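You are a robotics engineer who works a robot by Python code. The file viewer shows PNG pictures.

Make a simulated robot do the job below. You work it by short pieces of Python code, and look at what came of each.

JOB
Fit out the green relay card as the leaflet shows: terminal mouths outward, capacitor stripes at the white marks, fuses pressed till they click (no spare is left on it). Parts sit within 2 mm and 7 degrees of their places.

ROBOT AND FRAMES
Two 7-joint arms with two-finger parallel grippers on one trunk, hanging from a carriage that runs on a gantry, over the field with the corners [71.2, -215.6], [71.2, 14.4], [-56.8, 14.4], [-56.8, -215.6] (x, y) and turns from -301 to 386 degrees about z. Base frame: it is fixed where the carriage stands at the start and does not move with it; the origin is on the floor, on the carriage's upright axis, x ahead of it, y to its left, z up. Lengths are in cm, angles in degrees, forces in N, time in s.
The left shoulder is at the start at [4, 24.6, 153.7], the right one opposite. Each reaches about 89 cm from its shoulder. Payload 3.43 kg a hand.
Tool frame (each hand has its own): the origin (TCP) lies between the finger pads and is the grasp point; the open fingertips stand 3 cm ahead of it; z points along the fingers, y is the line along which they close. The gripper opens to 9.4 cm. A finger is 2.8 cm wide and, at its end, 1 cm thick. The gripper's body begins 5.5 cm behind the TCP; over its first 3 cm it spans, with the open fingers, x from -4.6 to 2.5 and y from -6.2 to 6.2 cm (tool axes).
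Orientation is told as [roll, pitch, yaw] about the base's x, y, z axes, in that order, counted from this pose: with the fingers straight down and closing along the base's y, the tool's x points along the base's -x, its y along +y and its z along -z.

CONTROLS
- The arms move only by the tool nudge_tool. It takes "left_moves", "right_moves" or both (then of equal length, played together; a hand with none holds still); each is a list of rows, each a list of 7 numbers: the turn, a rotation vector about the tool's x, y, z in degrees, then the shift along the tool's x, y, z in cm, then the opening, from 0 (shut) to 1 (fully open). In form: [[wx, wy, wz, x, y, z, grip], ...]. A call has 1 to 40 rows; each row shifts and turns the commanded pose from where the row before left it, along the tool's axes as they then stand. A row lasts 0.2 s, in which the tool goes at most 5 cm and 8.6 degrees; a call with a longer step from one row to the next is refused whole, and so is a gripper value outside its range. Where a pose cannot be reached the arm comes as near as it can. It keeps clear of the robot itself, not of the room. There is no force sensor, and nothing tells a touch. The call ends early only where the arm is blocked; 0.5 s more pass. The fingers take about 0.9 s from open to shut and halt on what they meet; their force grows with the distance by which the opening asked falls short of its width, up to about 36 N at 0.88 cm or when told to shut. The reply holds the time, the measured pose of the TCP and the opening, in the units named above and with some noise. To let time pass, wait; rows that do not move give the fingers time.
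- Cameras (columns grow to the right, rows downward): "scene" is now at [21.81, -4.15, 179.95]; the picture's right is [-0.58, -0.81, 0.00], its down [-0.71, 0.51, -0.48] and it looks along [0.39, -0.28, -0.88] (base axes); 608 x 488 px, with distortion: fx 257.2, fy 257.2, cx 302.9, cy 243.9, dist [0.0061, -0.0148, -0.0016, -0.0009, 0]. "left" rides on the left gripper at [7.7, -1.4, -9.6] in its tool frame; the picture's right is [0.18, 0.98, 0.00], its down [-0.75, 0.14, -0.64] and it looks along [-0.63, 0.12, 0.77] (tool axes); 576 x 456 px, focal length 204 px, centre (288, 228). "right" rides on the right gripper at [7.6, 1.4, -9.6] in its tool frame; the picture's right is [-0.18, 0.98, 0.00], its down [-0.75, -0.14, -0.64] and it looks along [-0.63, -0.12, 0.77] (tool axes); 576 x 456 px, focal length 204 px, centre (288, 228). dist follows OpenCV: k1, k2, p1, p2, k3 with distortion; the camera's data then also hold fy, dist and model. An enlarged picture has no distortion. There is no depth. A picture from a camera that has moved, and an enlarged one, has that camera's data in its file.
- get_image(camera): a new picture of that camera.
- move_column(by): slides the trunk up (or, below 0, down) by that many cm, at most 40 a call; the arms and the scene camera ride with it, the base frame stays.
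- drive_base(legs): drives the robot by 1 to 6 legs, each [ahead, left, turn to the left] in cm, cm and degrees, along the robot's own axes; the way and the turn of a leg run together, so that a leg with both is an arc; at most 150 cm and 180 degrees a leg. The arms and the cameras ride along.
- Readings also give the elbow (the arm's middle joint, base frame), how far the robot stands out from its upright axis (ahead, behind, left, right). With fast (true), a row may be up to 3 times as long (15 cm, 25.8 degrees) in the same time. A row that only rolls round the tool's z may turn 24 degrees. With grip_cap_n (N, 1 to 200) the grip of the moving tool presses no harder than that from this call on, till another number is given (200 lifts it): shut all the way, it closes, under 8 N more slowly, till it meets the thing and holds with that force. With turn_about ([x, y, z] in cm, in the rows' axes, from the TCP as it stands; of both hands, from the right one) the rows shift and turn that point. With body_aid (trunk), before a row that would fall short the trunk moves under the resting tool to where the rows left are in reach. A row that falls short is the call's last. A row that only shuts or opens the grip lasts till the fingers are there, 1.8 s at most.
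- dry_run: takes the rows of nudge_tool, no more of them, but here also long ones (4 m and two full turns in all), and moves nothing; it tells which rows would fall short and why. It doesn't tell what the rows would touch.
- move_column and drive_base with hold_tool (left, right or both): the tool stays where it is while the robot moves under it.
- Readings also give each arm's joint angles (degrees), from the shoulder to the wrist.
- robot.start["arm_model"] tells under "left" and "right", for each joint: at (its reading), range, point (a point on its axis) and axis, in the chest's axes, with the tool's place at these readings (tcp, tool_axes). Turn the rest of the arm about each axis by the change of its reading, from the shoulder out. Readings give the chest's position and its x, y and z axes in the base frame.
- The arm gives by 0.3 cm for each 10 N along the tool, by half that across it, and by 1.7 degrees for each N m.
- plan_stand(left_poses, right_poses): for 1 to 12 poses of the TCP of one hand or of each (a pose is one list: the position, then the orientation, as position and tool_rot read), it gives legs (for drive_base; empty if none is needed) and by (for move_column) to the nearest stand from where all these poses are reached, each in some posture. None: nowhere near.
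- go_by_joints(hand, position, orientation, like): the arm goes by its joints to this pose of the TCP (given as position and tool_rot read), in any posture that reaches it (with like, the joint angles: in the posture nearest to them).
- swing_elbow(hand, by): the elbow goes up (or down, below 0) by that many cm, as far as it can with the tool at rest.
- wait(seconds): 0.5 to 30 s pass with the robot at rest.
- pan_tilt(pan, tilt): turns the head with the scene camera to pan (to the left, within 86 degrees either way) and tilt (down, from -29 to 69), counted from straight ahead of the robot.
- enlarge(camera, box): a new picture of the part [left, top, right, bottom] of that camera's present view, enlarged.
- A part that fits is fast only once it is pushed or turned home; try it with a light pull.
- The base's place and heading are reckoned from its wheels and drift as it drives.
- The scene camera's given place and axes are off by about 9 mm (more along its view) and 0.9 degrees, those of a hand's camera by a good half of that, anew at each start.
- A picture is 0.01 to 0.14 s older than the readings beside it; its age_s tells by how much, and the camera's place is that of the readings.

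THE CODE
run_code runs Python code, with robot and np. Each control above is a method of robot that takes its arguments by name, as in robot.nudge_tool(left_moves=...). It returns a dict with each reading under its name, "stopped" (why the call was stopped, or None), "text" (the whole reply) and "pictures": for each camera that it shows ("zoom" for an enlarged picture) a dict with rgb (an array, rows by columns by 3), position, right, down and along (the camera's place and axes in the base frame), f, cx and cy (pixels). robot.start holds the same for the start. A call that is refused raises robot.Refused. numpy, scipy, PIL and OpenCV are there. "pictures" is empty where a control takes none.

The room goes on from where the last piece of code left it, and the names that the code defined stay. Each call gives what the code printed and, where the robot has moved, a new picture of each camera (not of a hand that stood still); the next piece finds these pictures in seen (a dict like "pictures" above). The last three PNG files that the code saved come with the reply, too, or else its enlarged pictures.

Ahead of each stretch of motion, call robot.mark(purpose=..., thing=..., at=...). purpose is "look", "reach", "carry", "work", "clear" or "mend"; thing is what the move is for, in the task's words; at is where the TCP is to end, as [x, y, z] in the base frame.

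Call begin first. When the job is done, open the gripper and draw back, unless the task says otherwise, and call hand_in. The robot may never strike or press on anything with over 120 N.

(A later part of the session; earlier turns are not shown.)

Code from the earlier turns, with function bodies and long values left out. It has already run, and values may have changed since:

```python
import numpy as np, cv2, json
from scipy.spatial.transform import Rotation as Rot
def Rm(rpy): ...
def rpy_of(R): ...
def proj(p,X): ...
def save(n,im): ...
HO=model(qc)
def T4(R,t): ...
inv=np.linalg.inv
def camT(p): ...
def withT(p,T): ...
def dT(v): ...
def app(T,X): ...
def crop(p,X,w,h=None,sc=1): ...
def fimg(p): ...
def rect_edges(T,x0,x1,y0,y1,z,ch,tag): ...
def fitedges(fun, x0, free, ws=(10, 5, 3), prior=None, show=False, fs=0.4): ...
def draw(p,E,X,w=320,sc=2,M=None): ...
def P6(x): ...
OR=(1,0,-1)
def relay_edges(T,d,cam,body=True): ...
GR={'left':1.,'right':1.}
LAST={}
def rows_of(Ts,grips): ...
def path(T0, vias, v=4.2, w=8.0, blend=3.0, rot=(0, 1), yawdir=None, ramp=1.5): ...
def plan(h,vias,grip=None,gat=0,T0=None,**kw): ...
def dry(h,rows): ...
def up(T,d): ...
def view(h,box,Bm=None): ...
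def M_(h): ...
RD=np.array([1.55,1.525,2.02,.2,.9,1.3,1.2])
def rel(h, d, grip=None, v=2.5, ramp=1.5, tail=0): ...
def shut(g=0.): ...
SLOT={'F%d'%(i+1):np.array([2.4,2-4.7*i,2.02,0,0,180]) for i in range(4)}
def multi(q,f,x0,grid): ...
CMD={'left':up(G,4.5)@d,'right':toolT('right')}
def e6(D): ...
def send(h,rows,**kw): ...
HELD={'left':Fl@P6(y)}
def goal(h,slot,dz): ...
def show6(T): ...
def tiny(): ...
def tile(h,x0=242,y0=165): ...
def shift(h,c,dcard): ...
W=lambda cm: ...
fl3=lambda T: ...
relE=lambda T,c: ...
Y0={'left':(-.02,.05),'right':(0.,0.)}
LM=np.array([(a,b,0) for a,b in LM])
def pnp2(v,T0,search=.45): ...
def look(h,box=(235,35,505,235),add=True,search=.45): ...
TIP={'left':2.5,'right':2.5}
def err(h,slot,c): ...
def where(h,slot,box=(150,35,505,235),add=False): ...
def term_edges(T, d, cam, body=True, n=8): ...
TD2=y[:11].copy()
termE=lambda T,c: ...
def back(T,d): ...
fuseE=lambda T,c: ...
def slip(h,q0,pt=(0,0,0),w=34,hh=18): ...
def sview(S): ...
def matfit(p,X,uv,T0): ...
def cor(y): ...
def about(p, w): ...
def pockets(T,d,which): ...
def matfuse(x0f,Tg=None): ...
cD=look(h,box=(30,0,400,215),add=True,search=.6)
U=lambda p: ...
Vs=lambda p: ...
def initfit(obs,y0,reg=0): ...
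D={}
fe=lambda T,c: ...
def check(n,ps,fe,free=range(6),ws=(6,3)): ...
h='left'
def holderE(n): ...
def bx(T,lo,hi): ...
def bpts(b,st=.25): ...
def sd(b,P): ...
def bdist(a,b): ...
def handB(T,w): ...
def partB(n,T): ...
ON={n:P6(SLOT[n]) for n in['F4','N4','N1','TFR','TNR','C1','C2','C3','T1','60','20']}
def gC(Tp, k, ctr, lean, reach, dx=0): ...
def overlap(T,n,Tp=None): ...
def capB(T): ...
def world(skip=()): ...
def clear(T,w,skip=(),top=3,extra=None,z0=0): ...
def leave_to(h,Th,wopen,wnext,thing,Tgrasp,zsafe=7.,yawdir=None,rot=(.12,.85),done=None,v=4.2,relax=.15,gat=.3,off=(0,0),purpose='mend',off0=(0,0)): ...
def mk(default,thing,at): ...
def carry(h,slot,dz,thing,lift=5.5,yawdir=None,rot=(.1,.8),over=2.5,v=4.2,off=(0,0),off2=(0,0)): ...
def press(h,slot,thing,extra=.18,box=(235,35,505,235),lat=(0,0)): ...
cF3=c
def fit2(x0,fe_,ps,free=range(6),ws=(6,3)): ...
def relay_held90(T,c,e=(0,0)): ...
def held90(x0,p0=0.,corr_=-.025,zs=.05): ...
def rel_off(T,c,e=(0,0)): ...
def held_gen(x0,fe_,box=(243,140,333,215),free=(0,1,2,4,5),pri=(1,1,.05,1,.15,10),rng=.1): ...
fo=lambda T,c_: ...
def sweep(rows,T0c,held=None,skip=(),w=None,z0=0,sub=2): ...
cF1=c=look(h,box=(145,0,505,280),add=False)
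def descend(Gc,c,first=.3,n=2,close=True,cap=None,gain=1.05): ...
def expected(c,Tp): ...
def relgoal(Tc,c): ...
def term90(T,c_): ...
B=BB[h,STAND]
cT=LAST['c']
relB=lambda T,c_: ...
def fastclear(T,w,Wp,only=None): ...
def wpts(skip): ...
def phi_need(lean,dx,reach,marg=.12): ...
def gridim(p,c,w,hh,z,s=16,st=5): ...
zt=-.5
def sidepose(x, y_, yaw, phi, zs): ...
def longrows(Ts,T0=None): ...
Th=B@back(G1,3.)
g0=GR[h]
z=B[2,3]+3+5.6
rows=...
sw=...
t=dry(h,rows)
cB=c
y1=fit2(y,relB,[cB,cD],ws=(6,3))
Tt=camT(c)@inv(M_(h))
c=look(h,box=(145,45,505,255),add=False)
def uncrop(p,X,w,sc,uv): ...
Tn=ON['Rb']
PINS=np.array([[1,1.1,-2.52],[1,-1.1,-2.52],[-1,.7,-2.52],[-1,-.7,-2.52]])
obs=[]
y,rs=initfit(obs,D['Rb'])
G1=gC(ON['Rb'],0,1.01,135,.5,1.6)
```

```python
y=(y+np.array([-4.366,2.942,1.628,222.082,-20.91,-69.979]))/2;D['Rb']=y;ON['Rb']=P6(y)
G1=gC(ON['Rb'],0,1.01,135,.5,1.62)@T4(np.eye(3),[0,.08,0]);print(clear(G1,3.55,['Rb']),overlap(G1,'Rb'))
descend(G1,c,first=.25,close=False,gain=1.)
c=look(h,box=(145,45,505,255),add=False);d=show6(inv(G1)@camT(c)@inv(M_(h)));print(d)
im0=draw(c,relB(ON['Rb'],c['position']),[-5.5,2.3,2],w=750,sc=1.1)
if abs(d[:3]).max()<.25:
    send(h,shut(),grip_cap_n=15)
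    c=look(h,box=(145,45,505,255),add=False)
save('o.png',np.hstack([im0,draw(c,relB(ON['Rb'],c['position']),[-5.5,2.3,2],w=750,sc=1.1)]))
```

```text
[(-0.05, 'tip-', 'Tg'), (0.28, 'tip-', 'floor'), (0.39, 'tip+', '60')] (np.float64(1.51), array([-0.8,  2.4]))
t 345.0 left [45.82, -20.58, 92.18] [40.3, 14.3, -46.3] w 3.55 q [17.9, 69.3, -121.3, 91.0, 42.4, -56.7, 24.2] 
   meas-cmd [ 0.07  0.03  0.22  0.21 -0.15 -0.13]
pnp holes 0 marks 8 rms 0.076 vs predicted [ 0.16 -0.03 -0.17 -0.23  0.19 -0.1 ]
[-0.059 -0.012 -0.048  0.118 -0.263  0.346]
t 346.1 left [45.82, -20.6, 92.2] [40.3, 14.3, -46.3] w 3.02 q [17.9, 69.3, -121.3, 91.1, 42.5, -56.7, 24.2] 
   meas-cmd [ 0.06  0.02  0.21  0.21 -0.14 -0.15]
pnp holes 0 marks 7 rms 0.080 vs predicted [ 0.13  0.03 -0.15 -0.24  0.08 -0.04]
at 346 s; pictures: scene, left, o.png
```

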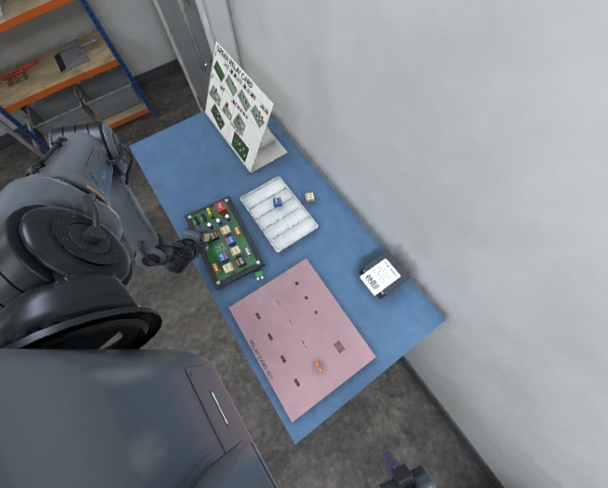

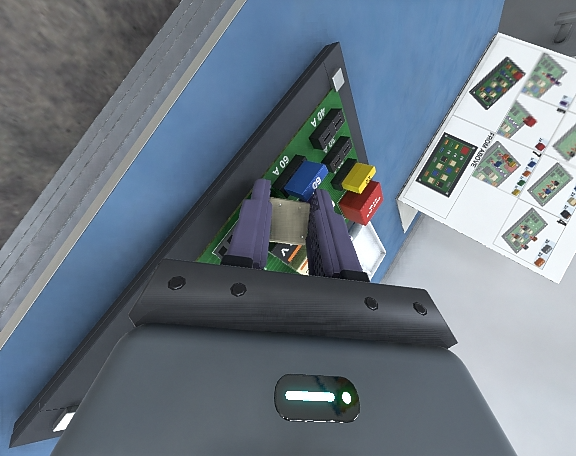

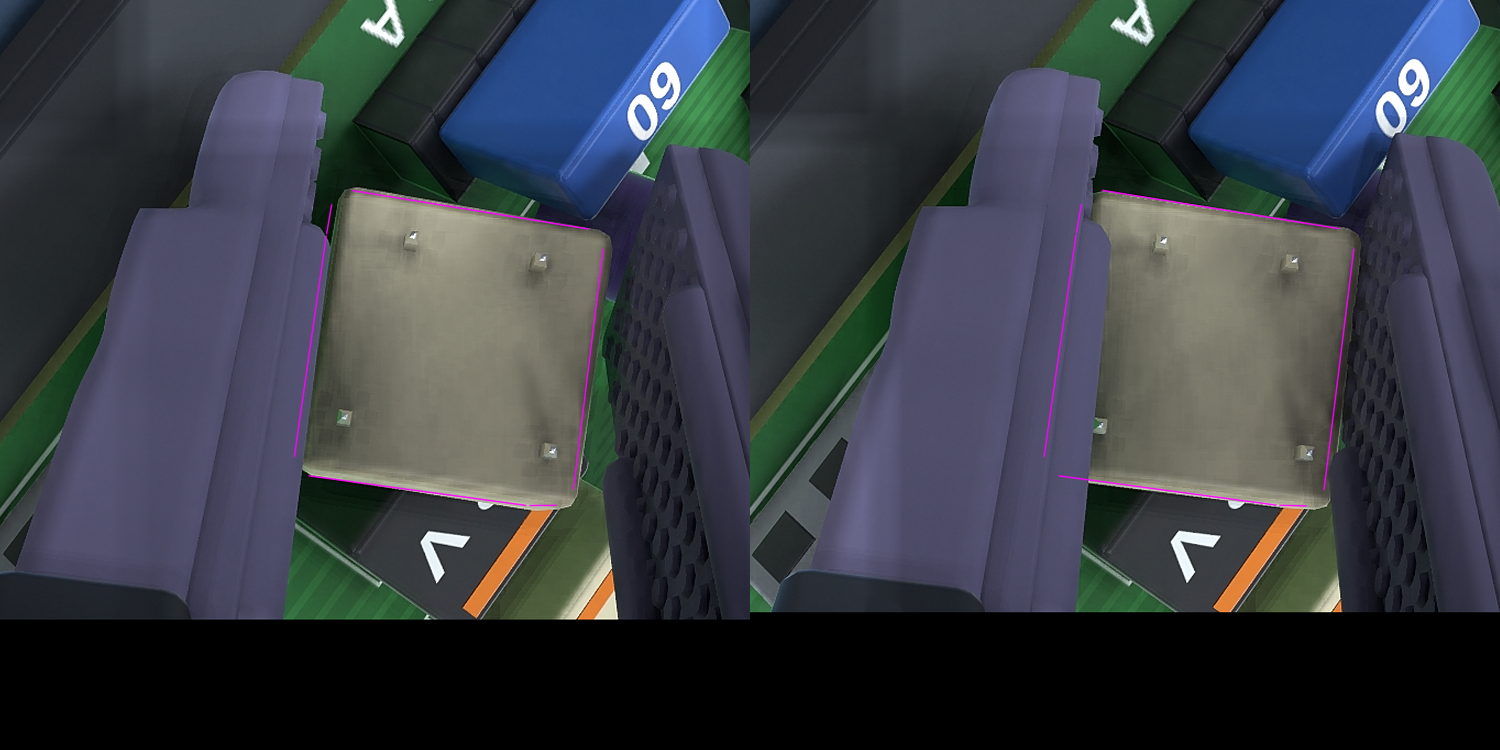

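```python
Tt=camT(c)@inv(M_(h));HELD[h]=inv(Tt)@ON['Rb'];HELD[h]=T4(np.eye(3),[0,-app(HELD[h],[0,0,-1])[1],0])@HELD[h];print(HELD[h].round(2));del ON['Rb']
Ps=sidepose(-3,-27.5,180,22,zt);G1b=Ps@inv(HELD[h])
mk('carry','upside-down 24 V relay, onto its side',fl3(B@G1b))
q0=withT(tile(h),M_(h))
send(h,rel(h,shift(h,c,[-.3,-.7,3.2]),v=1.5))
slip(h,q0,pt=(0,0,-2.02),w=60,hh=60)
c=look(h,box=(115,65,445,265),add=False)
q=withT(tile(h),M_(h))
save('o.png',np.hstack([draw(q,relB(HELD[h],q['position']),app(HELD[h],[0,0,-2]),w=600,sc=1.1),crop(c,[-5.5,2.3,2],900,600,.8)]))
```

```text
[[-0.71 -0.01 -0.7  -2.3 ]
 [ 0.   -1.    0.    0.  ]
 [-0.7   0.    0.71  3.19]
 [ 0.    0.    0.    1.  ]]
t 347.2 left [45.4, -21.35, 95.33] [40.2, 14.3, -46.3] w 3.02 q [18.9, 73.4, -122.7, 98.4, 48.9, -57.8, 16.9] 
   meas-cmd [ 0.14  0.14  0.21  0.08 -0.17 -0.11]
slip px (right, down) -0.11 0.05 ncc 0.99  ~ cm up 0.001
pnp holes 0 marks 11 rms 0.082 vs predicted [-0.   -0.02 -0.15 -0.23  0.03 -0.11]
at 347 s; pictures: scene, left, o.png
```

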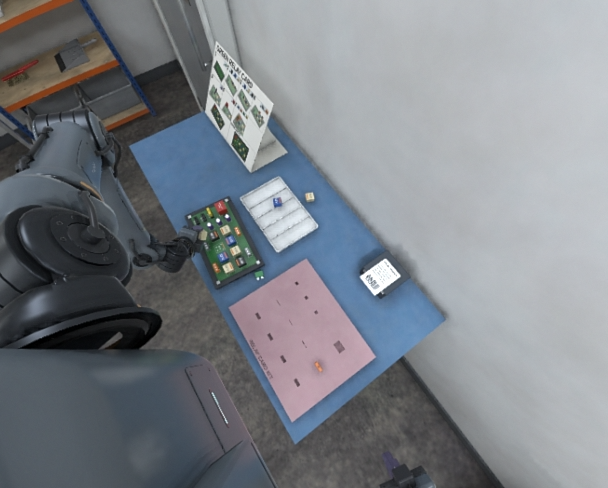

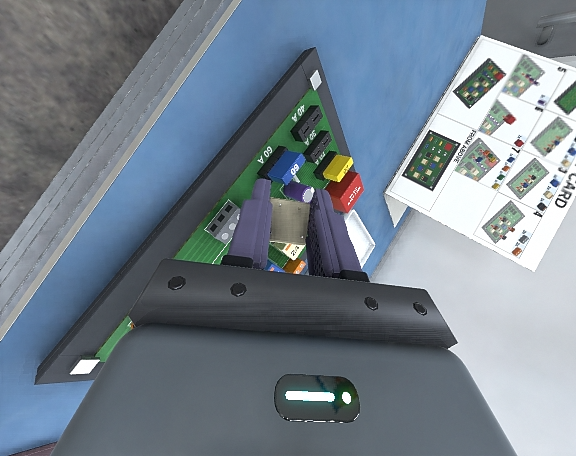

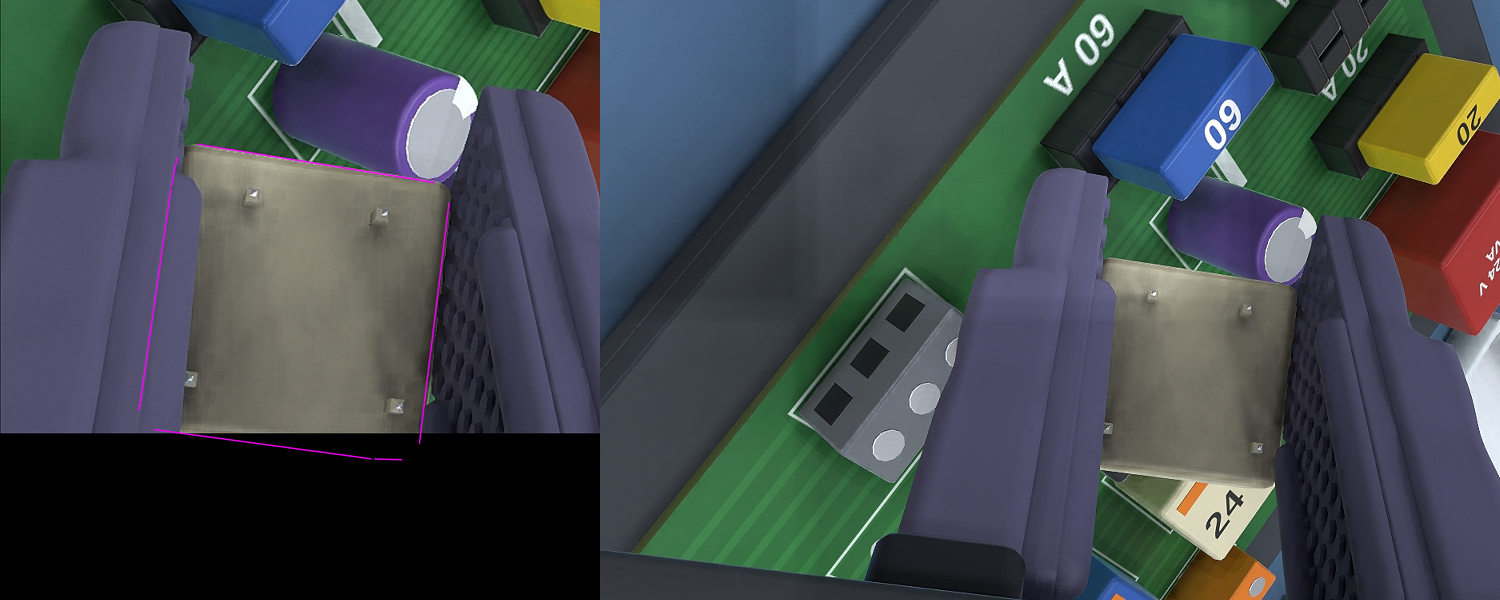

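```python
cU=c;yTg=fit2(D['Tg'],termE,[cU],ws=(12,6,3))
Tt=camT(c)@inv(M_(h));Tg_=B@up(G1b,1.0);p0=CMD[h][:3,3]
rows=plan(h,[p0+[1.,-5,2.5],Tg_[:3,3]+[0,3,5.5],Tg_],T0=CMD[h],rot=(.03,.9),yawdir=-1,blend=4,v=4,ramp=2.5)
print(len(rows),sweep(rows,Tt,'R',w=3.,z0=zt,sub=1))
T=Tt.copy();ax=[]
for r_ in rows:T=T@T4(Rot.from_rotvec(r_[:3],degrees=True).as_matrix(),r_[3:6]);ax.append(round(float(np.degrees(np.arccos(-T[2,2])))))
print(ax)
if 'every row' in dry(h,rows) and max(ax)<50:
    send(h,rows)
    v=view(h,[175,45,445,255]);Tv=camT(v)@inv(M_(h));print(show6(Tv),(Tv@HELD[h]).round(2));slip(h,q0,pt=(0,0,-2.02),w=60,hh=60)
    save('o.png',draw(v,relB(Tv@HELD[h],v['position']),app(Tv@HELD[h],[0,0,-2]),w=800,sc=.8))
else:tiny()
```

```text
fit2 [ -6.638  -0.418   1.818   0.164  19.005 180.298] [-0.09  0.01 -0.07 -0.3   8.86  0.14] med 0.45 inl 0.67
22 [((0.89, 'held', 'floor'), 21), ((1.59, 'held', 'floor'), 20), ((2.03, 'tip-', 'Tg'), 0)]
[42, 41, 38, 35, 31, 28, 25, 21, 18, 14, 10, 6, 3, 1, 5, 9, 13, 16, 20, 24, 24, 24]
dry 22 every row is in reach
t 352.1 left [48.78, -51.22, 91.17] [0.0, -23.2, 174.3] w 3.02 q [45.1, 45.9, -113.7, 100.1, -55.0, -22.7, -44.7] 
   meas-cmd [-0.04  0.01 -0.17 -0.25 -0.04  0.12]
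[ -0.844 -27.466   3.881 179.947  23.278  -0.162] [[ -0.37  -0.    -0.93  -4.21]
 [ -0.     1.    -0.   -27.46]
 [  0.93   0.    -0.37   1.86]
 [  0.     0.     0.     1.  ]]
slip px (right, down) -25 12 ncc 0.35  ~ cm up 0.231
at 352 s; pictures: scene, left, o.png
```

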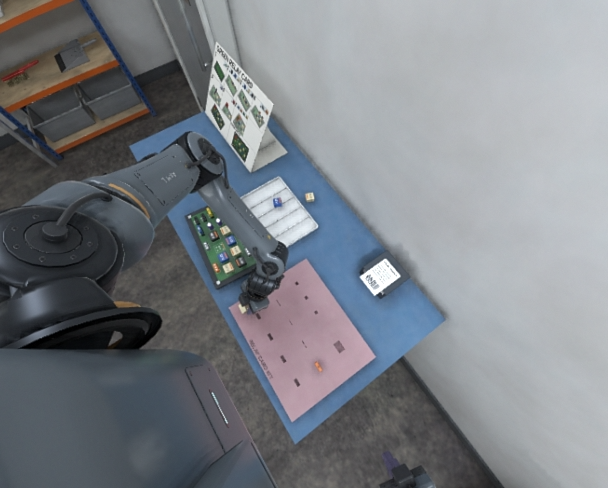

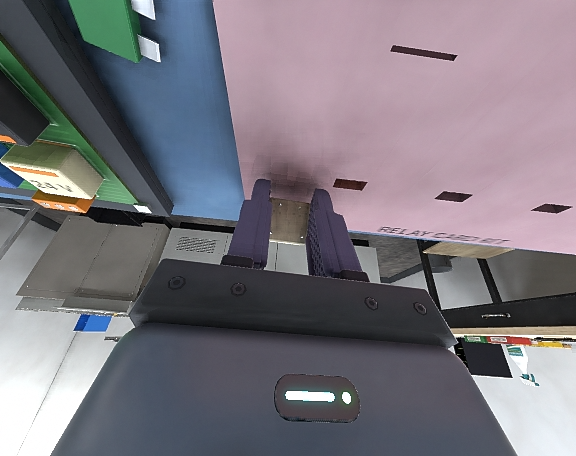

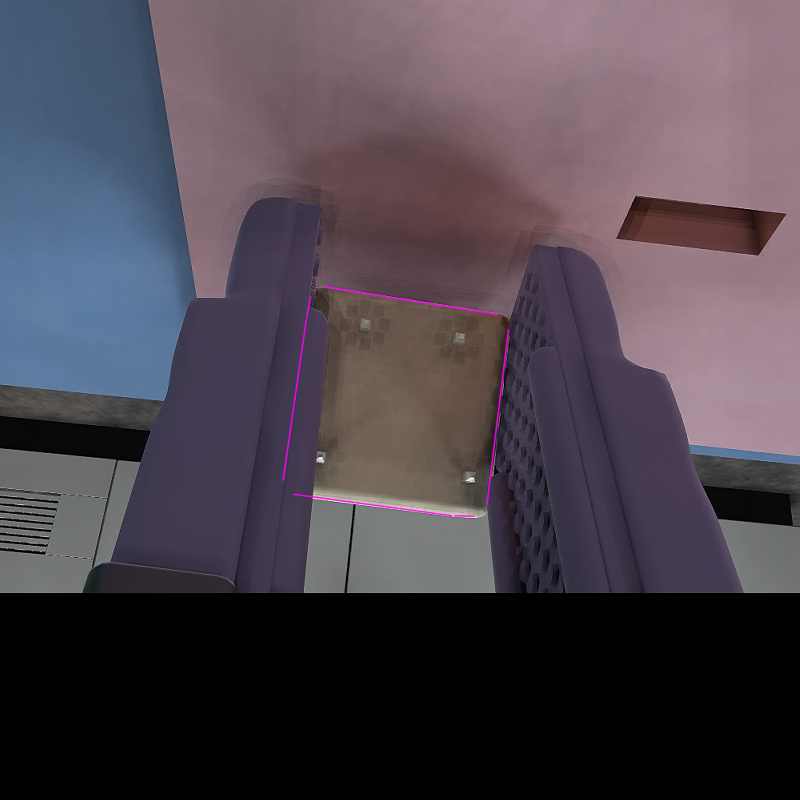

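```python
send(h,rel(h,shift(h,v,[0,0,-.93]),v=.6,ramp=1,tail=1))
v=view(h,[205,105,385,255]);Tv=camT(v)@inv(M_(h));Pr=Tv@HELD[h];print(Pr[:3,3],bpts(partB('R',Pr))[:,2].min())
im0=draw(v,relB(Pr,v['position']),[-2.6,-27.5,1],w=600,sc=.9)
send(h,shut(W(4.0))+[[0,0,0,0,0,0,W(4.0)]])
v=view(h,[205,105,385,255]);P2=sidepose(-2.45,-27.46,180,0,zt)
save('o.png',np.hstack([im0,draw(v,relB(P2,v['position']),[-2.6,-27.5,1],w=600,sc=.9)]))
```

```text
t 353.0 left [48.82, -51.23, 90.58] [0.0, -23.3, 174.4] w 3.02 q [44.5, 45.2, -113.7, 98.5, -54.2, -22.4, -45.5] 
   meas-cmd [ 0.   -0.09 -0.28 -0.4  -0.05 -0.09]
[ -4.267 -27.458   1.196] -0.24467277184928338
t 354.4 left [48.79, -51.52, 90.65] [0.2, -23.4, 174.1] w 3.98 q [44.5, 45.1, -113.6, 98.5, -54.4, -22.3, -45.4] 
   meas-cmd [-0.13 -0.06 -0.02 -0.33  0.1  -0.01]
at 354 s; pictures: scene, left, o.png
```

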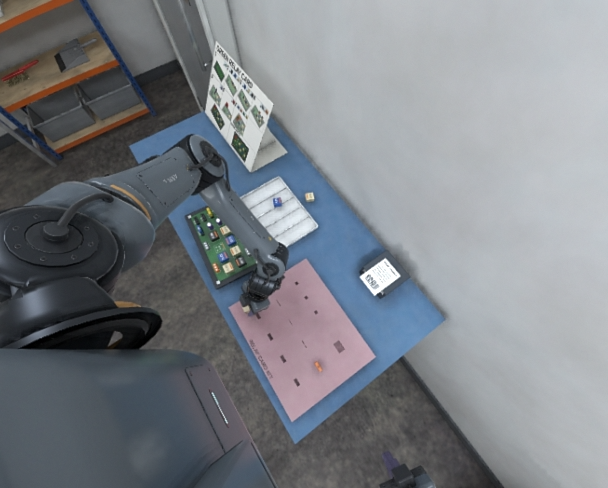

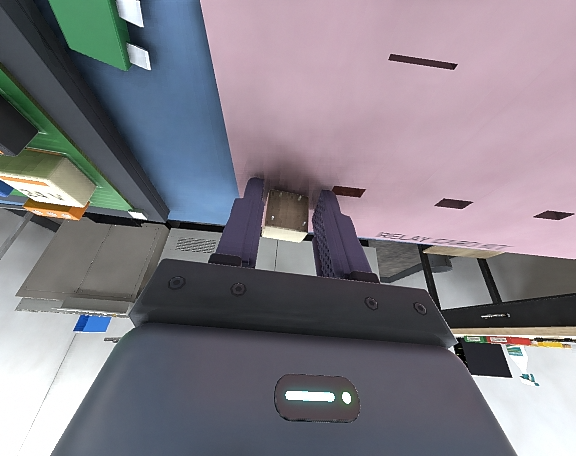

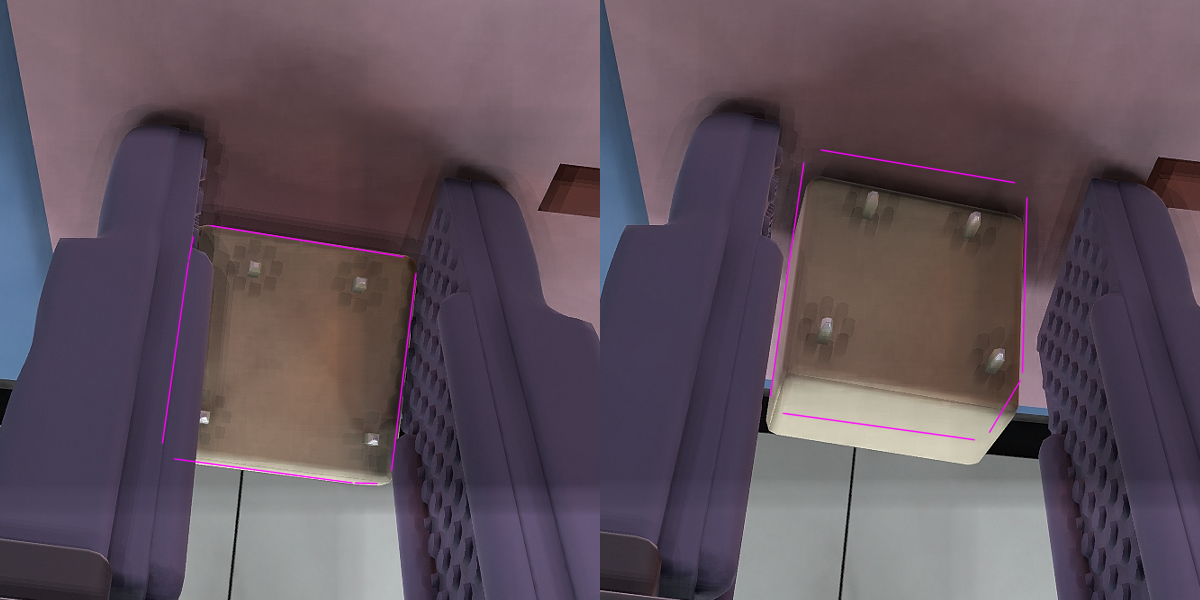

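```python
def seeside(x0,v,fe_,free=(0,1,2,3),rng=.6,pz=.1):
    fimg(v);f=lambda y:[(v,fe_(sidepose(y[0],y[1],y[3],y[4],y[2]),v['position']))];x0=np.array(x0,float)
    g=np.arange(-rng,rng+.01,.1);y=multi(v,f,x0,[np.array([a,b,0,0,0]) for a in g for b in g])
    y,inf=fitedges(f,y,free,ws=(9,5,3),prior=lambda y:np.r_[(y[2]-x0[2])/pz*.5]);print('side',y,'med %.2f inl %.2f n %d'%(inf['med'],inf['inl'],inf['n']));return y,f(y)[0][1]
ys,E=seeside([-2.9,-27.46,zt,180,0],v,relB,free=(0,1,3));im0=draw(v,E,[-2.6,-27.5,1],w=600,sc=.9)
P2=sidepose(ys[0],ys[1],ys[3],0,zt)
G2=gC(P2,180,1.01,-35,-.3,0);G3=gC(P6(SLOT['N2']),180,1.01,-35,-.3,0);ON['Tg']=P6(yTg)
print(clear(G2,3.9,z0=zt,top=6),clear(G3,3.6,top=6),overlap(G2,'Rb',P2))
for n_,b in handB(back(G2,0),3.9).items():
    P=bpts(b);m=P[:,0]>-11.5;print(n_,P[m,2].min().round(2) if m.any() else None,end='; ')
Tt=camT(v)@inv(M_(h));p0=CMD[h][:3,3];Th=B@back(G2,3.)
rows=plan(h,[p0+[1.,0,5.5],(B@back(G2,5.))[:3,3]+[1,0,2.5],Th],T0=CMD[h],grip=W(3.9),rot=(.12,.92),yawdir=1,blend=3,v=3.5,ramp=2)
ON['Rs']=P2;print(len(rows),sweep(rows,Tt,z0=zt,sub=1));dry(h,rows)
T=Tt.copy();ax=[]
for r_ in rows:T=T@T4(Rot.from_rotvec(r_[:3],degrees=True).as_matrix(),r_[3:6]);ax.append((-T[:3,2]).round(1).tolist())
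print(ax[::2]);save('o.png',im0)
```

```text
side [ -3.259 -27.611  -0.5   177.158   0.   ] med 0.24 inl 0.85 n 66
[(-0.82, 'cam', 'floor'), (0.58, 'tip-', 'floor'), (0.58, 'tip+', 'floor'), (2.08, 'fin+', 'floor'), (2.08, 'fin-', 'floor'), (4.47, 'body', 'floor')] [(0.38, 'tip-', 'N3'), (0.38, 'tip+', 'N1'), (0.45, 'tip+', 'floor'), (0.45, 'tip-', 'floor'), (0.7, 'fin+', 'F1'), (0.7, 'fin-', 'F3')] (np.float64(2.07), array([-0.3,  2.5]))
tip+ 0.08; fin+ 1.58; tip- 0.08; fin- 1.58; body 4.21; motor 9.43; cam None; 26 [((0.36, 'tip+', 'Rs'), 0), ((0.46, 'tip-', 'Rs'), 1), ((0.89, 'tip-', 'Rs'), 2)]
dry 26 every row is in reach
[[0.4, 0.0, 0.9], [0.4, 0.1, 0.9], [0.3, 0.3, 0.9], [0.2, 0.4, 0.9], [0.1, 0.5, 0.8], [-0.0, 0.6, 0.8], [-0.2, 0.6, 0.7], [-0.3, 0.6, 0.7], [-0.5, 0.6, 0.7], [-0.6, 0.5, 0.6], [-0.7, 0.3, 0.6], [-0.8, 0.2, 0.6], [-0.8, 0.0, 0.6]]
at 354 s; pictures: scene, o.png
```

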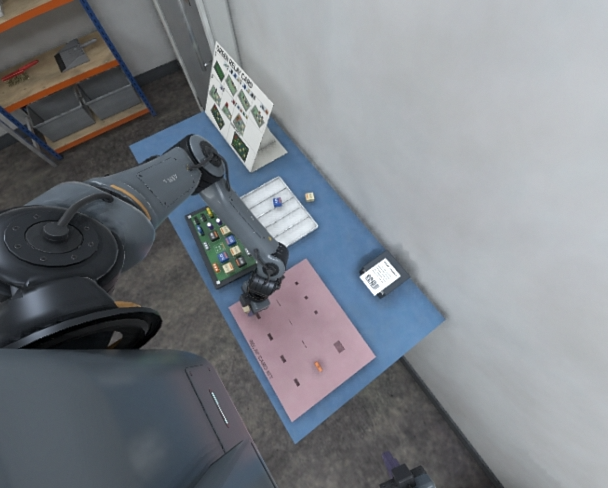

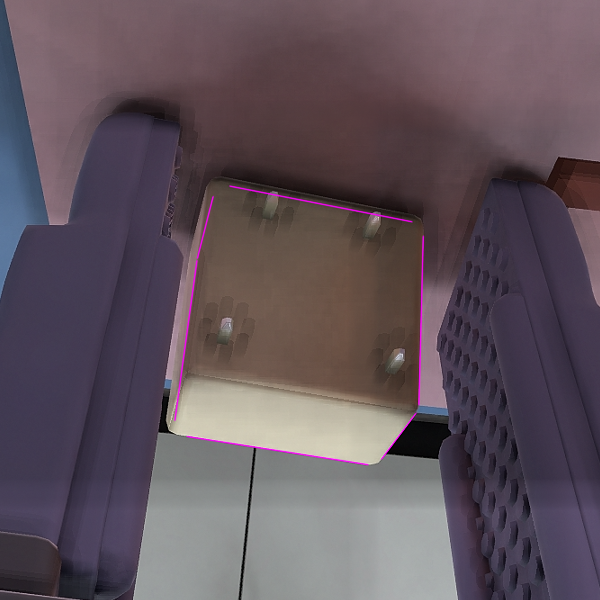

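```python
def path2(T0,vias,Rf,v=3.5,w=8.,blend=3.,ramp=2):
    Ps=path(T4(np.eye(3),T0[:3,3]),vias[:-1]+[T4(np.eye(3),vias[-1])],v=.15,blend=blend,ramp=1e-3);X=np.array([T[:3,3] for T in Ps]);u=np.linspace(0,1,len(X))
    Rs=Rot.from_matrix([Rf(a) for a in u]);da=np.degrees((Rs[:-1].inv()*Rs[1:]).magnitude())
    c=np.r_[0,np.cumsum(np.maximum(np.linalg.norm(np.diff(X,axis=0),axis=1)/v,da/w)+1e-9)];n=int(c[-1])
    while True:
        n+=1;k=np.arange(n)+.5;vel=np.minimum(1,np.minimum(k,n-k)/ramp)
        if vel.sum()>=c[-1]:break
    uu=np.interp(np.r_[0,np.cumsum(vel)]/vel.sum()*c[-1],c,u)
    return [T4(Rf(a),[np.interp(a,u,X[:,k]) for k in range(3)]) for a in uu]
sm=lambda u,a,b:(lambda f:.5*f+.5*f*f*(3-2*f))(np.clip((u-a)/(b-a),0,1))
r0=rpy_of(CMD[h][:3,:3]);r1=rpy_of(Th[:3,:3]);r0[2]-=360*(r0[2]>0);print(r0,r1)
Rf=lambda u:Rm([r0[0]+(r1[0]-r0[0])*u,r0[1]+(-12-r0[1])*sm(u,.12,.35)+(r1[1]+12)*sm(u,.5,.92),r0[2]+(r1[2]-r0[2])*sm(u,.14,.8)])
Ts=path2(CMD[h],[p0+[1.,0,5.],(B@back(G2,5.))[:3,3]+[1,0,2.],Th[:3,3]],Rf)
rows=rows_of(Ts,[GR[h]]*(len(Ts)-1));sw=sweep(rows,Tt,z0=zt,sub=1);print(len(rows),sw)
T=Tt.copy();mn=[]
for r_ in rows:
    T=T@T4(Rot.from_rotvec(r_[:3],degrees=True).as_matrix(),r_[3:6]);P=bpts(handB(T,4)['cam']);m=P[:,0]>-13;mn.append(round(float(P[m,2].min()),1) if m.any() else None)
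print(mn)
if 'every row' in dry(h,rows) and sw[0][0][0]>.3:
    mk('reach','24 V relay on the mat',fl3(B@G2));send(h,rows)
    vS=v=view(h,[205,105,385,255]);ys,E=seeside(ys,v,relE,free=(0,1,2,3),pz=.3)
    save('o.png',draw(v,E,[-3.6,-27.5,1],w=800,sc=1.4))
else:tiny()
```

```text
[   0.087  -23.283 -185.929] [  0.    -55.     -8.421]
28 [((0.41, 'tip+', 'Rs'), 0), ((0.59, 'tip-', 'Rs'), 1), ((0.89, 'tip-', 'Rs'), 2)]
[7.0, 8.9, 10.0, 11.0, 11.8, 12.5, 13.1, 13.4, 13.5, 13.6, 13.6, 13.6, 13.6, 13.6, 13.4, 13.1, 12.6, 12.1, 11.6, 12.0, 12.3, None, None, None, None, None, None, None]
dry 28 every row is in reach
t 360.4 left [41.07, -50.36, 92.35] [0.5, -55.0, -8.7] w 4.0 q [-22.2, 44.5, -92.8, 82.1, 78.1, -2.7, 48.3] 
   meas-cmd [-0.29 -0.12  0.26 -0.03  0.04 -0.15]
side [ -2.351 -27.53   -0.449 177.802   0.   ] med 0.21 inl 0.79 n 66
at 360 s; pictures: scene, left, o.png
```

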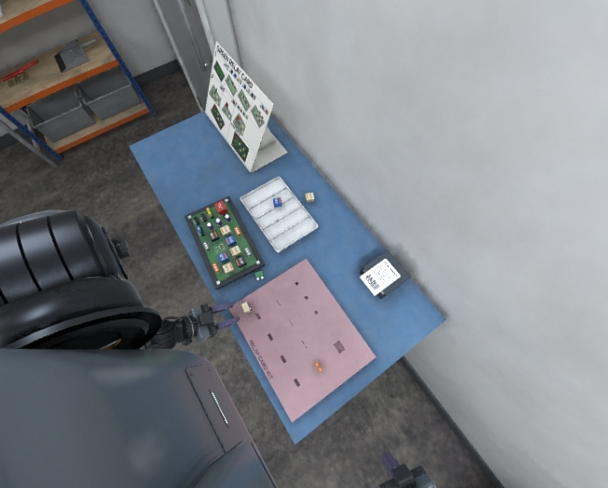

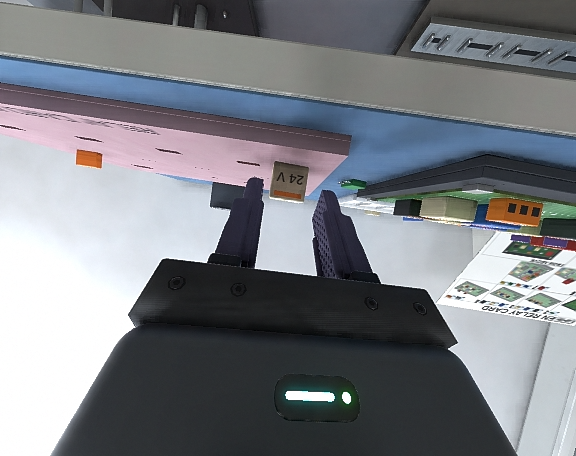

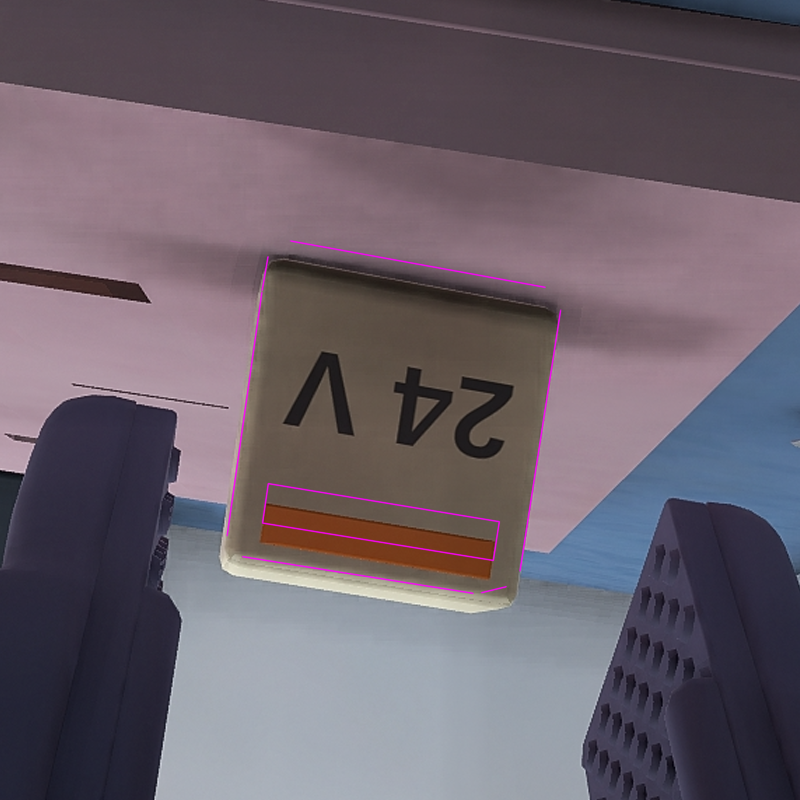

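```python
ys,E=seeside([-2.9,-27.5,-.25,178,0],v,relE,free=(0,1,2,3),pz=1.,rng=.2)
P2=sidepose(ys[0],ys[1],ys[3],0,ys[2]);G2=gC(P2,180,1.01,-35,-.3,0)
Tv=camT(v)@inv(M_(h));print(show6(inv(G2)@Tv))
save('o.png',draw(v,E,[-3.6,-27.5,1],w=800,sc=1.4))
```

```text
side [ -2.346 -27.53   -0.243 177.793   0.   ] med 0.16 inl 0.82 n 106
[ 0.705 -0.019 -3.748  0.225 -0.127  0.62 ]
at 360 s; pictures: o.png
```

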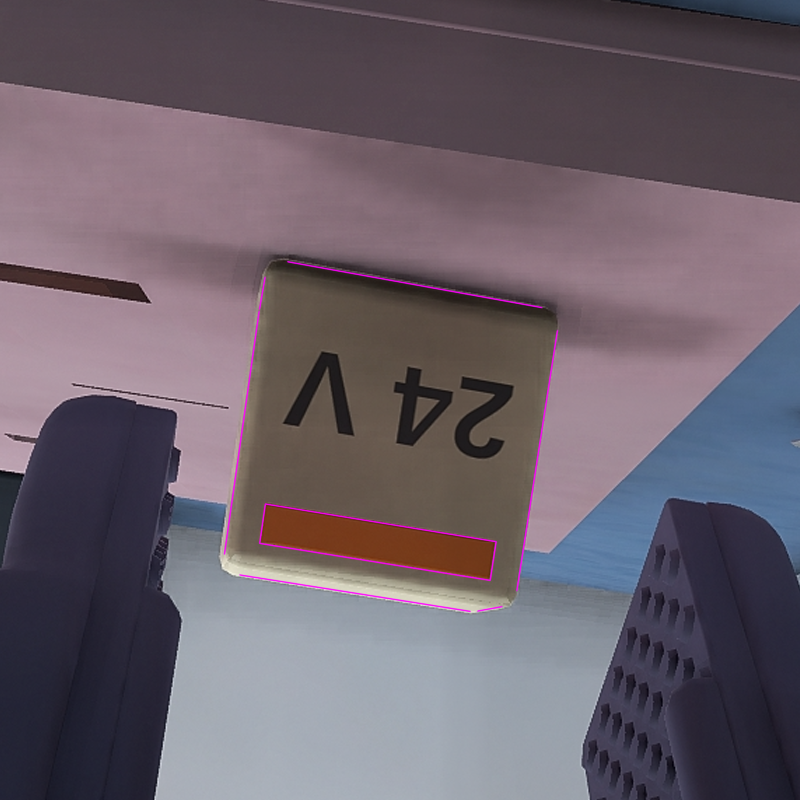

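```python
G2=gC(P2,180,1.01,-35,-.22,0)
send(h,rel(h,inv(Tv)@G2,v=1.6)+[[0,0,0,0,0,0,GR[h]]])
v=view(h,[205,125,385,255]);ys2,E=seeside(ys,v,relE,free=(0,1,2,3),pz=1.,rng=.2);Tv=camT(v)@inv(M_(h));P2=sidepose(ys2[0],ys2[1],ys2[3],0,ys2[2])
d=show6(inv(gC(P2,180,1.01,-35,-.22,0))@Tv);print(d)
im0=draw(v,E,[-3.4,-27.5,1.3],w=700,sc=1.3)
if abs(d[:3]).max()<.35:
    send(h,shut(),grip_cap_n=200)
    v=view(h,[205,125,385,255]);Tv=camT(v)@inv(M_(h));xe=expected(v,P2)
    im0=np.hstack([im0,draw(v,E,[-3.4,-27.5,1.3],w=700,sc=1.3)])
save('o.png',im0)
```

```text
t 361.5 left [44.6, -50.71, 90.54] [-0.1, -54.9, -7.7] w 4.0 q [-23.7, 43.5, -82.8, 82.3, 69.6, -1.1, 47.1] 
   meas-cmd [-0.25 -0.1   0.25 -0.05 -0.01 -0.12]
side [ -2.31  -27.599  -0.196 178.005   0.   ] med 0.09 inl 1.00 n 106
[0.044 0.017 0.025 0.216 0.022 0.119]
t 362.2 left [44.59, -50.72, 90.54] [-0.1, -54.9, -7.7] w 2.94 q [-23.7, 43.5, -82.9, 82.3, 69.6, -1.1, 47.1] 
   meas-cmd [-0.25 -0.1   0.26 -0.05 -0.02 -0.13]
expected [   0.528   -0.002   -2.374   -0.3     35.029 -179.85 ]
at 362 s; pictures: scene, left, o.png
```

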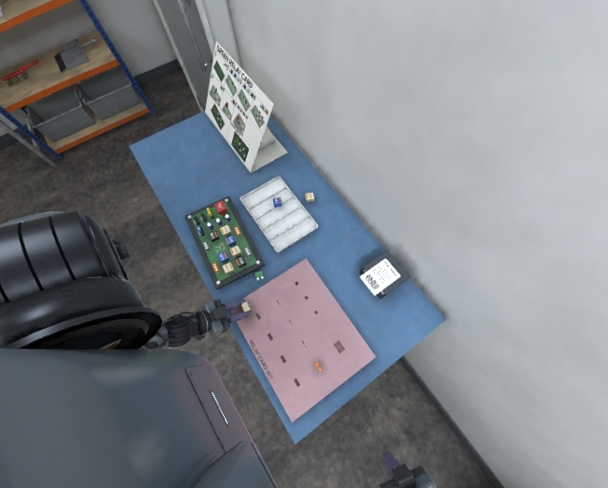

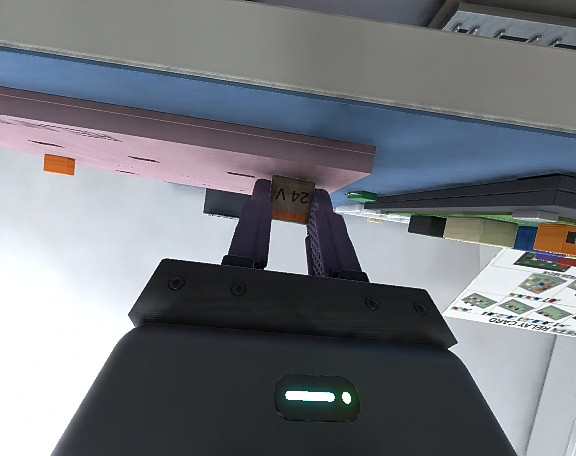

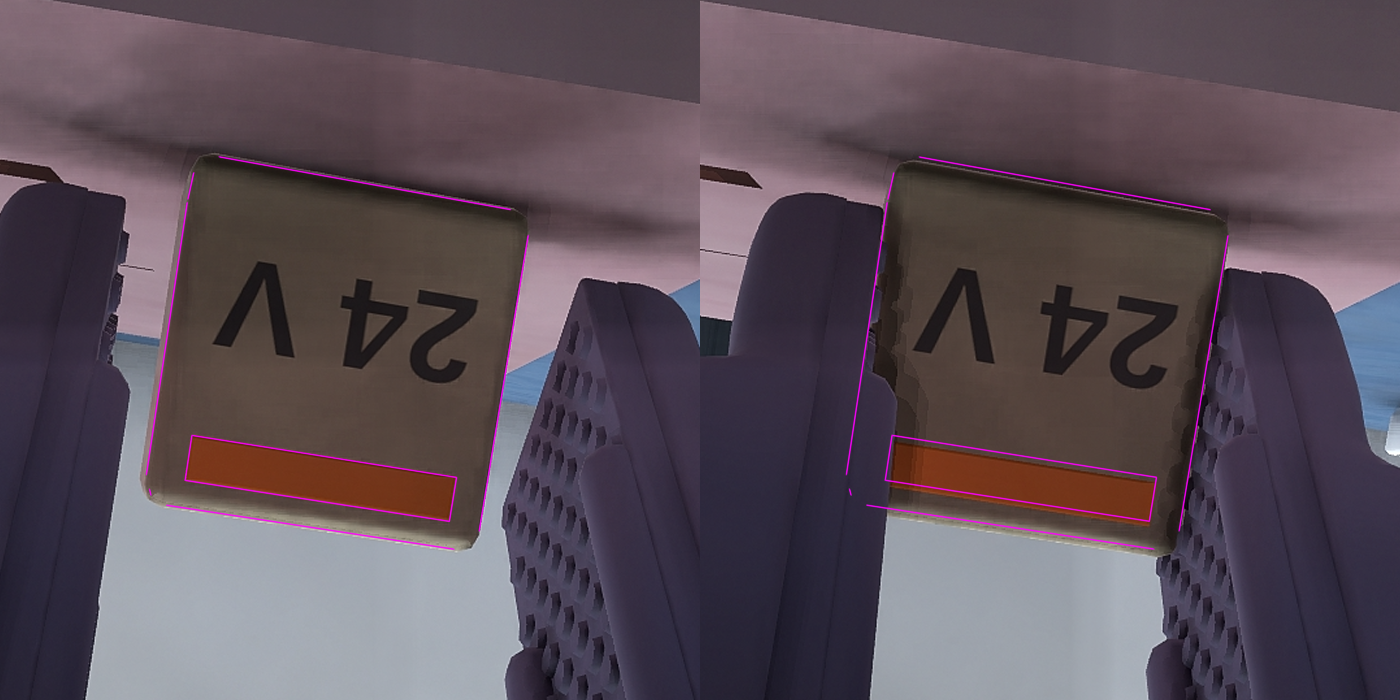

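```python
ON.pop('Rs',None);TIP[h]=2.5
def rel_lean(T,c_):
    E=relay_edges(T,RD+np.array([.016,.016,.016,0,-.002,.002,.002]),c_);o={}
    for k,(a,b,ch) in E.items():
        hide=(k[0]!='s' and abs(a[1])>1.3 and abs(b[1])>1.3 and a[1]*b[1]>0) or(k[0]=='s' and max(a[1],b[1])<-1)
        o[k]=(a,b,'hide' if hide else ch)
    return o
xe[1],xe[3]=Y0[h];xe[1]=0
q,E=held_gen(xe,rel_lean,pri=(1,.05,.02,1,.05,1),box=(243,160,333,225));yh=LAST['y'].copy();im0=draw(q,E,app(HELD[h],[0,0,0]),w=700,sc=1.6)
Tg_=goal(h,SLOT['N2'],1.6);p0=CMD[h][:3,3];z=B[2,3]+10
rows=plan(h,[[p0[0]+1,p0[1]+1,z-1],[Tg_[0,3],Tg_[1,3]-2,z-1],Tg_],T0=CMD[h],rot=(.06,.85),blend=3.5,v=4,ramp=2.5)
T=Tv.copy();o=[]
for r_ in rows:
    T=T@T4(Rot.from_rotvec(r_[:3],degrees=True).as_matrix(),r_[3:6]);o.append([a for a in clear(T,3.,extra={'held':partB('R',T@HELD[h])},top=4) if a[2]!='floor'][:1])
print(len(rows),o);dry(h,rows);save('o.png',im0)
```

```text
held [   0.502   -0.003   -2.328    0.05    34.93  -179.968] med 0.07 inl 0.92 n 88
16 [[], [], [], [], [], [], [], [], [(2.31, 'held', 'N4')], [(2.43, 'held', 'N4')], [(2.66, 'held', 'N4')], [], [], [(2.37, 'held', 'N3')], [(0.93, 'tip-', 'N3')], [(0.7, 'tip-', 'N3')]]
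dry 16 every row is in reach
at 362 s; pictures: scene, o.png
```

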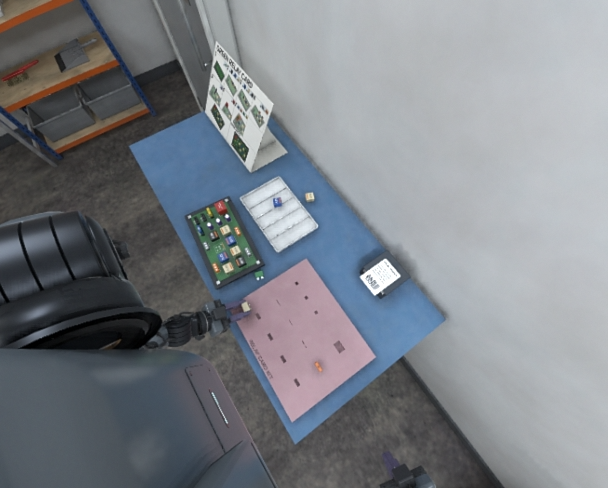

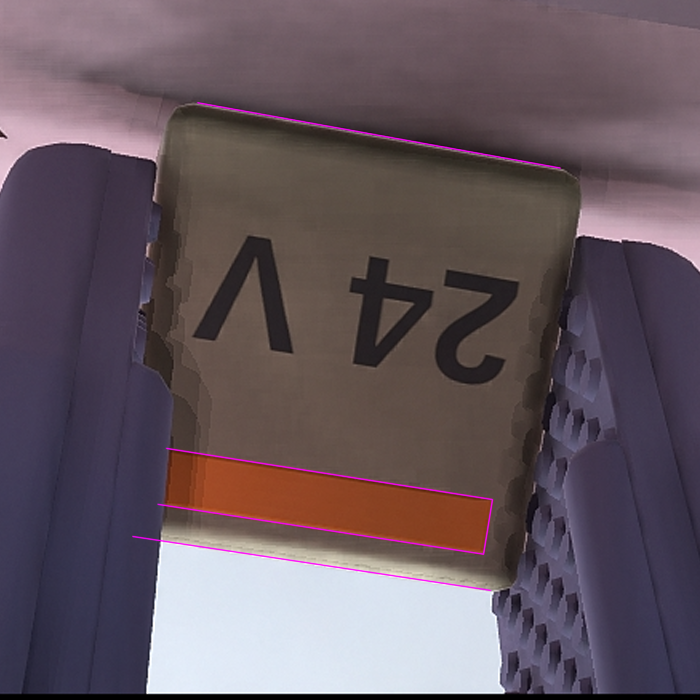

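```python
Tg_=goal(h,SLOT['N2'],2.0)
rows=plan(h,[[p0[0]+1,p0[1]+1,z-1],[Tg_[0,3],Tg_[1,3]-2,z-1],Tg_],T0=CMD[h],rot=(.06,.85),blend=3.5,v=4,ramp=2.5)
mk('carry','24 V relay, near row',fl3(goal(h,SLOT['N2'],0)));r=send(h,rows)
q,E=held_gen(yh,rel_lean,pri=(1,.05,.02,1,.03,1),box=(243,160,333,225))
BX=(145,105,505,275)
c,e=where(h,SLOT['N2'],box=BX,add=False)
save('o.png',cv2.resize(c['rgb'],None,fx=.6,fy=.6,interpolation=cv2.INTER_AREA))
```

```text
t 365.8 left [51.21, -26.6, 93.12] [0.1, 35.3, -5.6] w 2.94 q [26.1, 60.8, -75.5, 70.6, -75.5, -12.7, 92.0] 
   meas-cmd [ 0.07  0.27 -0.06  0.02 -0.12  0.22]
held [   0.479   -0.004   -2.377    0.05    34.947 -179.894] med 0.06 inl 0.94 n 88
pnp holes 0 marks 6 rms 0.015 vs predicted [-0.02 -0.01  0.   -0.1   0.05 -0.07]
   part-slot [-0.102 -0.229  1.852 -0.019  0.242  0.159]
at 366 s; pictures: scene, left, o.png
```

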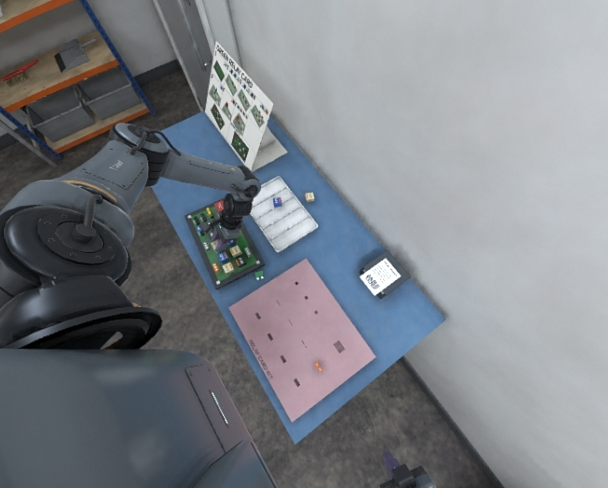

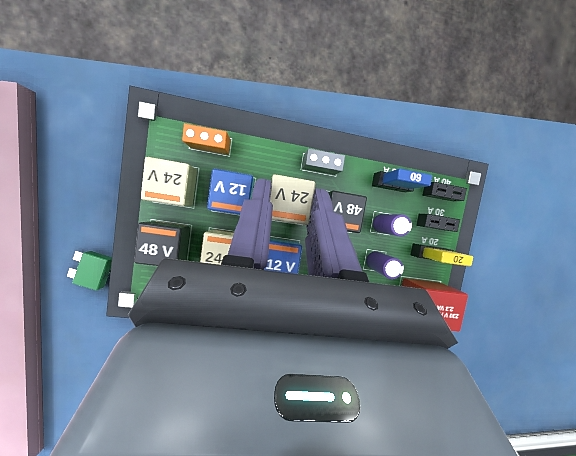

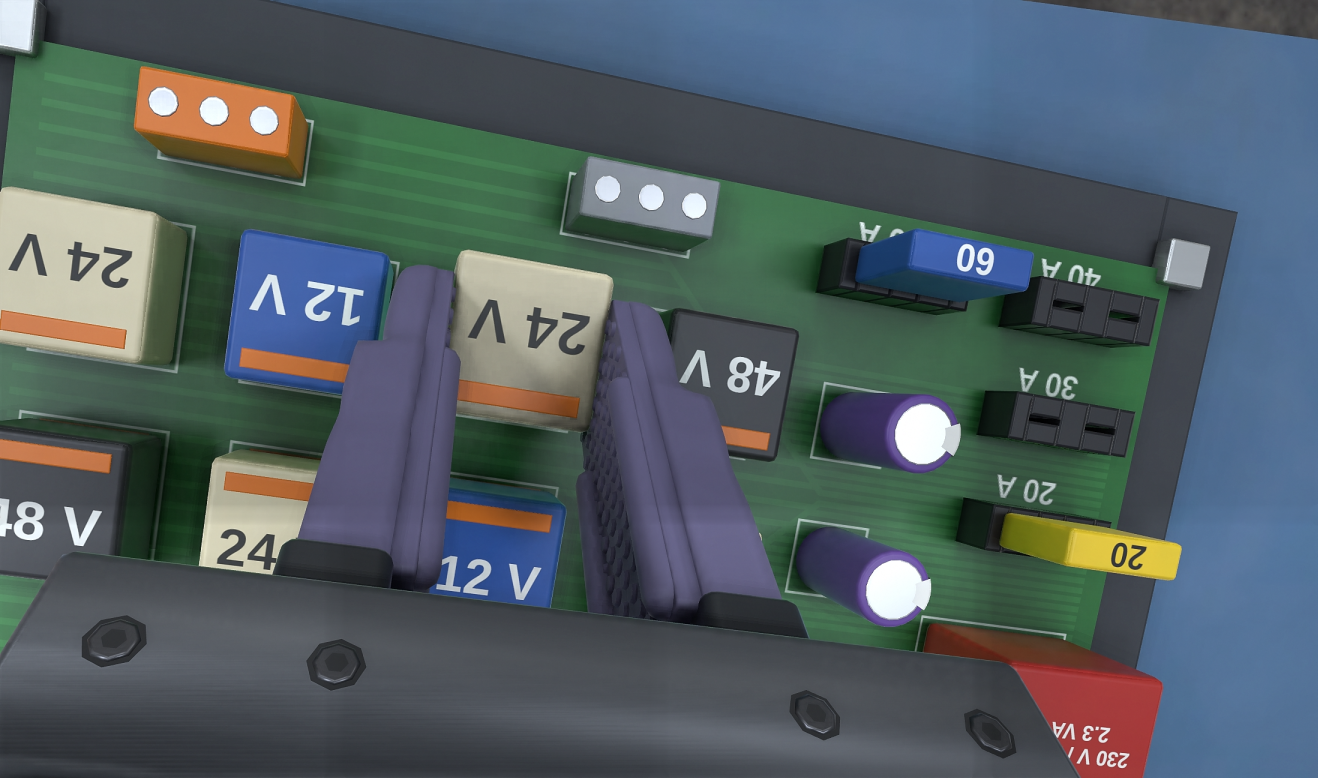

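```python
def visible(cam,P,occ):
    # is the point P (card frame) free of the boxes occ as seen from cam
    ts=np.linspace(.02,.98,60)[:,None];S_=P+(cam-P)*ts
    return all(sd(b,S_).min()>.08 for b in occ)
def look2(box,names,w=3.,add=False,held='R'):
    v=view(h,list(box));T0=camT(v);c=pnp2(v,T0,.45) or v
    Tt=camT(c)@inv(M_(h));occ=list(handB(Tt,w).values())[:5]+([partB(held,Tt@HELD[h])] if held else[]);E0={}
    for n in names:
        T=P6(SLOT[n]);E=rect_edges(T,.9,1.3,-1.2,1.2,0.,OR,'s') if n[0] in'FN' else{k:v_ for k,v_ in term_edges(T,TD2[:7],c['position'],n=10).items() if str(k[0]).startswith('c')}
        for k,(a,b,ch) in E.items():
            ts=np.linspace(0,1,9);ok=[t for t in ts if visible(c['position'],a+(b-a)*t,occ)]
            if len(ok)>=3:E0[n,k]=(a+(b-a)*min(ok),a+(b-a)*max(ok),ch)
    fimg(c);hs=c.get('holes',np.zeros((0,4)));l=c.get('lm',np.zeros((0,4)))
    X=np.r_[HO[hs[:,0].astype(int)],LM[l[:,0].astype(int)]];uv=np.r_[hs[:,1:3],l[:,1:3]];Tc=camT(c)
    Dl=lambda d:Tc@dT(-np.array(d))@inv(Tc)
    f=lambda d:[(c,{k:(app(Dl(d),a),app(Dl(d),b),ch) for k,(a,b,ch) in E0.items()})]
    pri=lambda d:np.r_[(proj(c,app(Dl(d),X))-uv).ravel().repeat(8) if len(X) else[],e6(inv(T0)@inv(Dl(d))@Tc)/.15*.3]
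    d,inf=fitedges(f,np.zeros(6),range(6),ws=(12,6,3),prior=pri)
    q=withT(c,inv(Dl(d))@Tc);q['E']=E0
    print('look2 marks',len(X),'edges',inf['n'],'med %.2f'%inf['med'],'lm res',(np.abs(proj(q,X)-uv).max().round(2) if len(X) else None),'vs pnp',e6(inv(Tc)@camT(q)).round(2))
    return q
NB=['N4','N3','N1','F4','F3','F2','TNR']
for i in range(2):
    c=look2((115,95,505,275),NB);e=err(h,SLOT['N2'],c);print(e.round(3))
im=draw(c,c['E'],[-2.4,-1,1],w=1500,sc=.6)
for l in c['lm']:u=(l[1:3]-proj(c,[-2.4,-1,1])[0])*.6+750;cv2.circle(im,tuple(int(a) for a in u),6,(255,255,0),1)
save('o.png',im[400:1050])
```

```text
look2 marks 6 edges 410 med 0.42 lm res 0.19 vs pnp [ 0.16 -0.16 -0.07  0.06  0.07 -0.04]
[-0.08  -0.223  1.9   -0.21   0.366  0.23 ]
look2 marks 6 edges 410 med 0.41 lm res 0.2 vs pnp [ 0.16 -0.16 -0.06  0.06  0.07 -0.04]
[-0.08  -0.222  1.901 -0.213  0.374  0.228]
at 366 s; pictures: o.png
```

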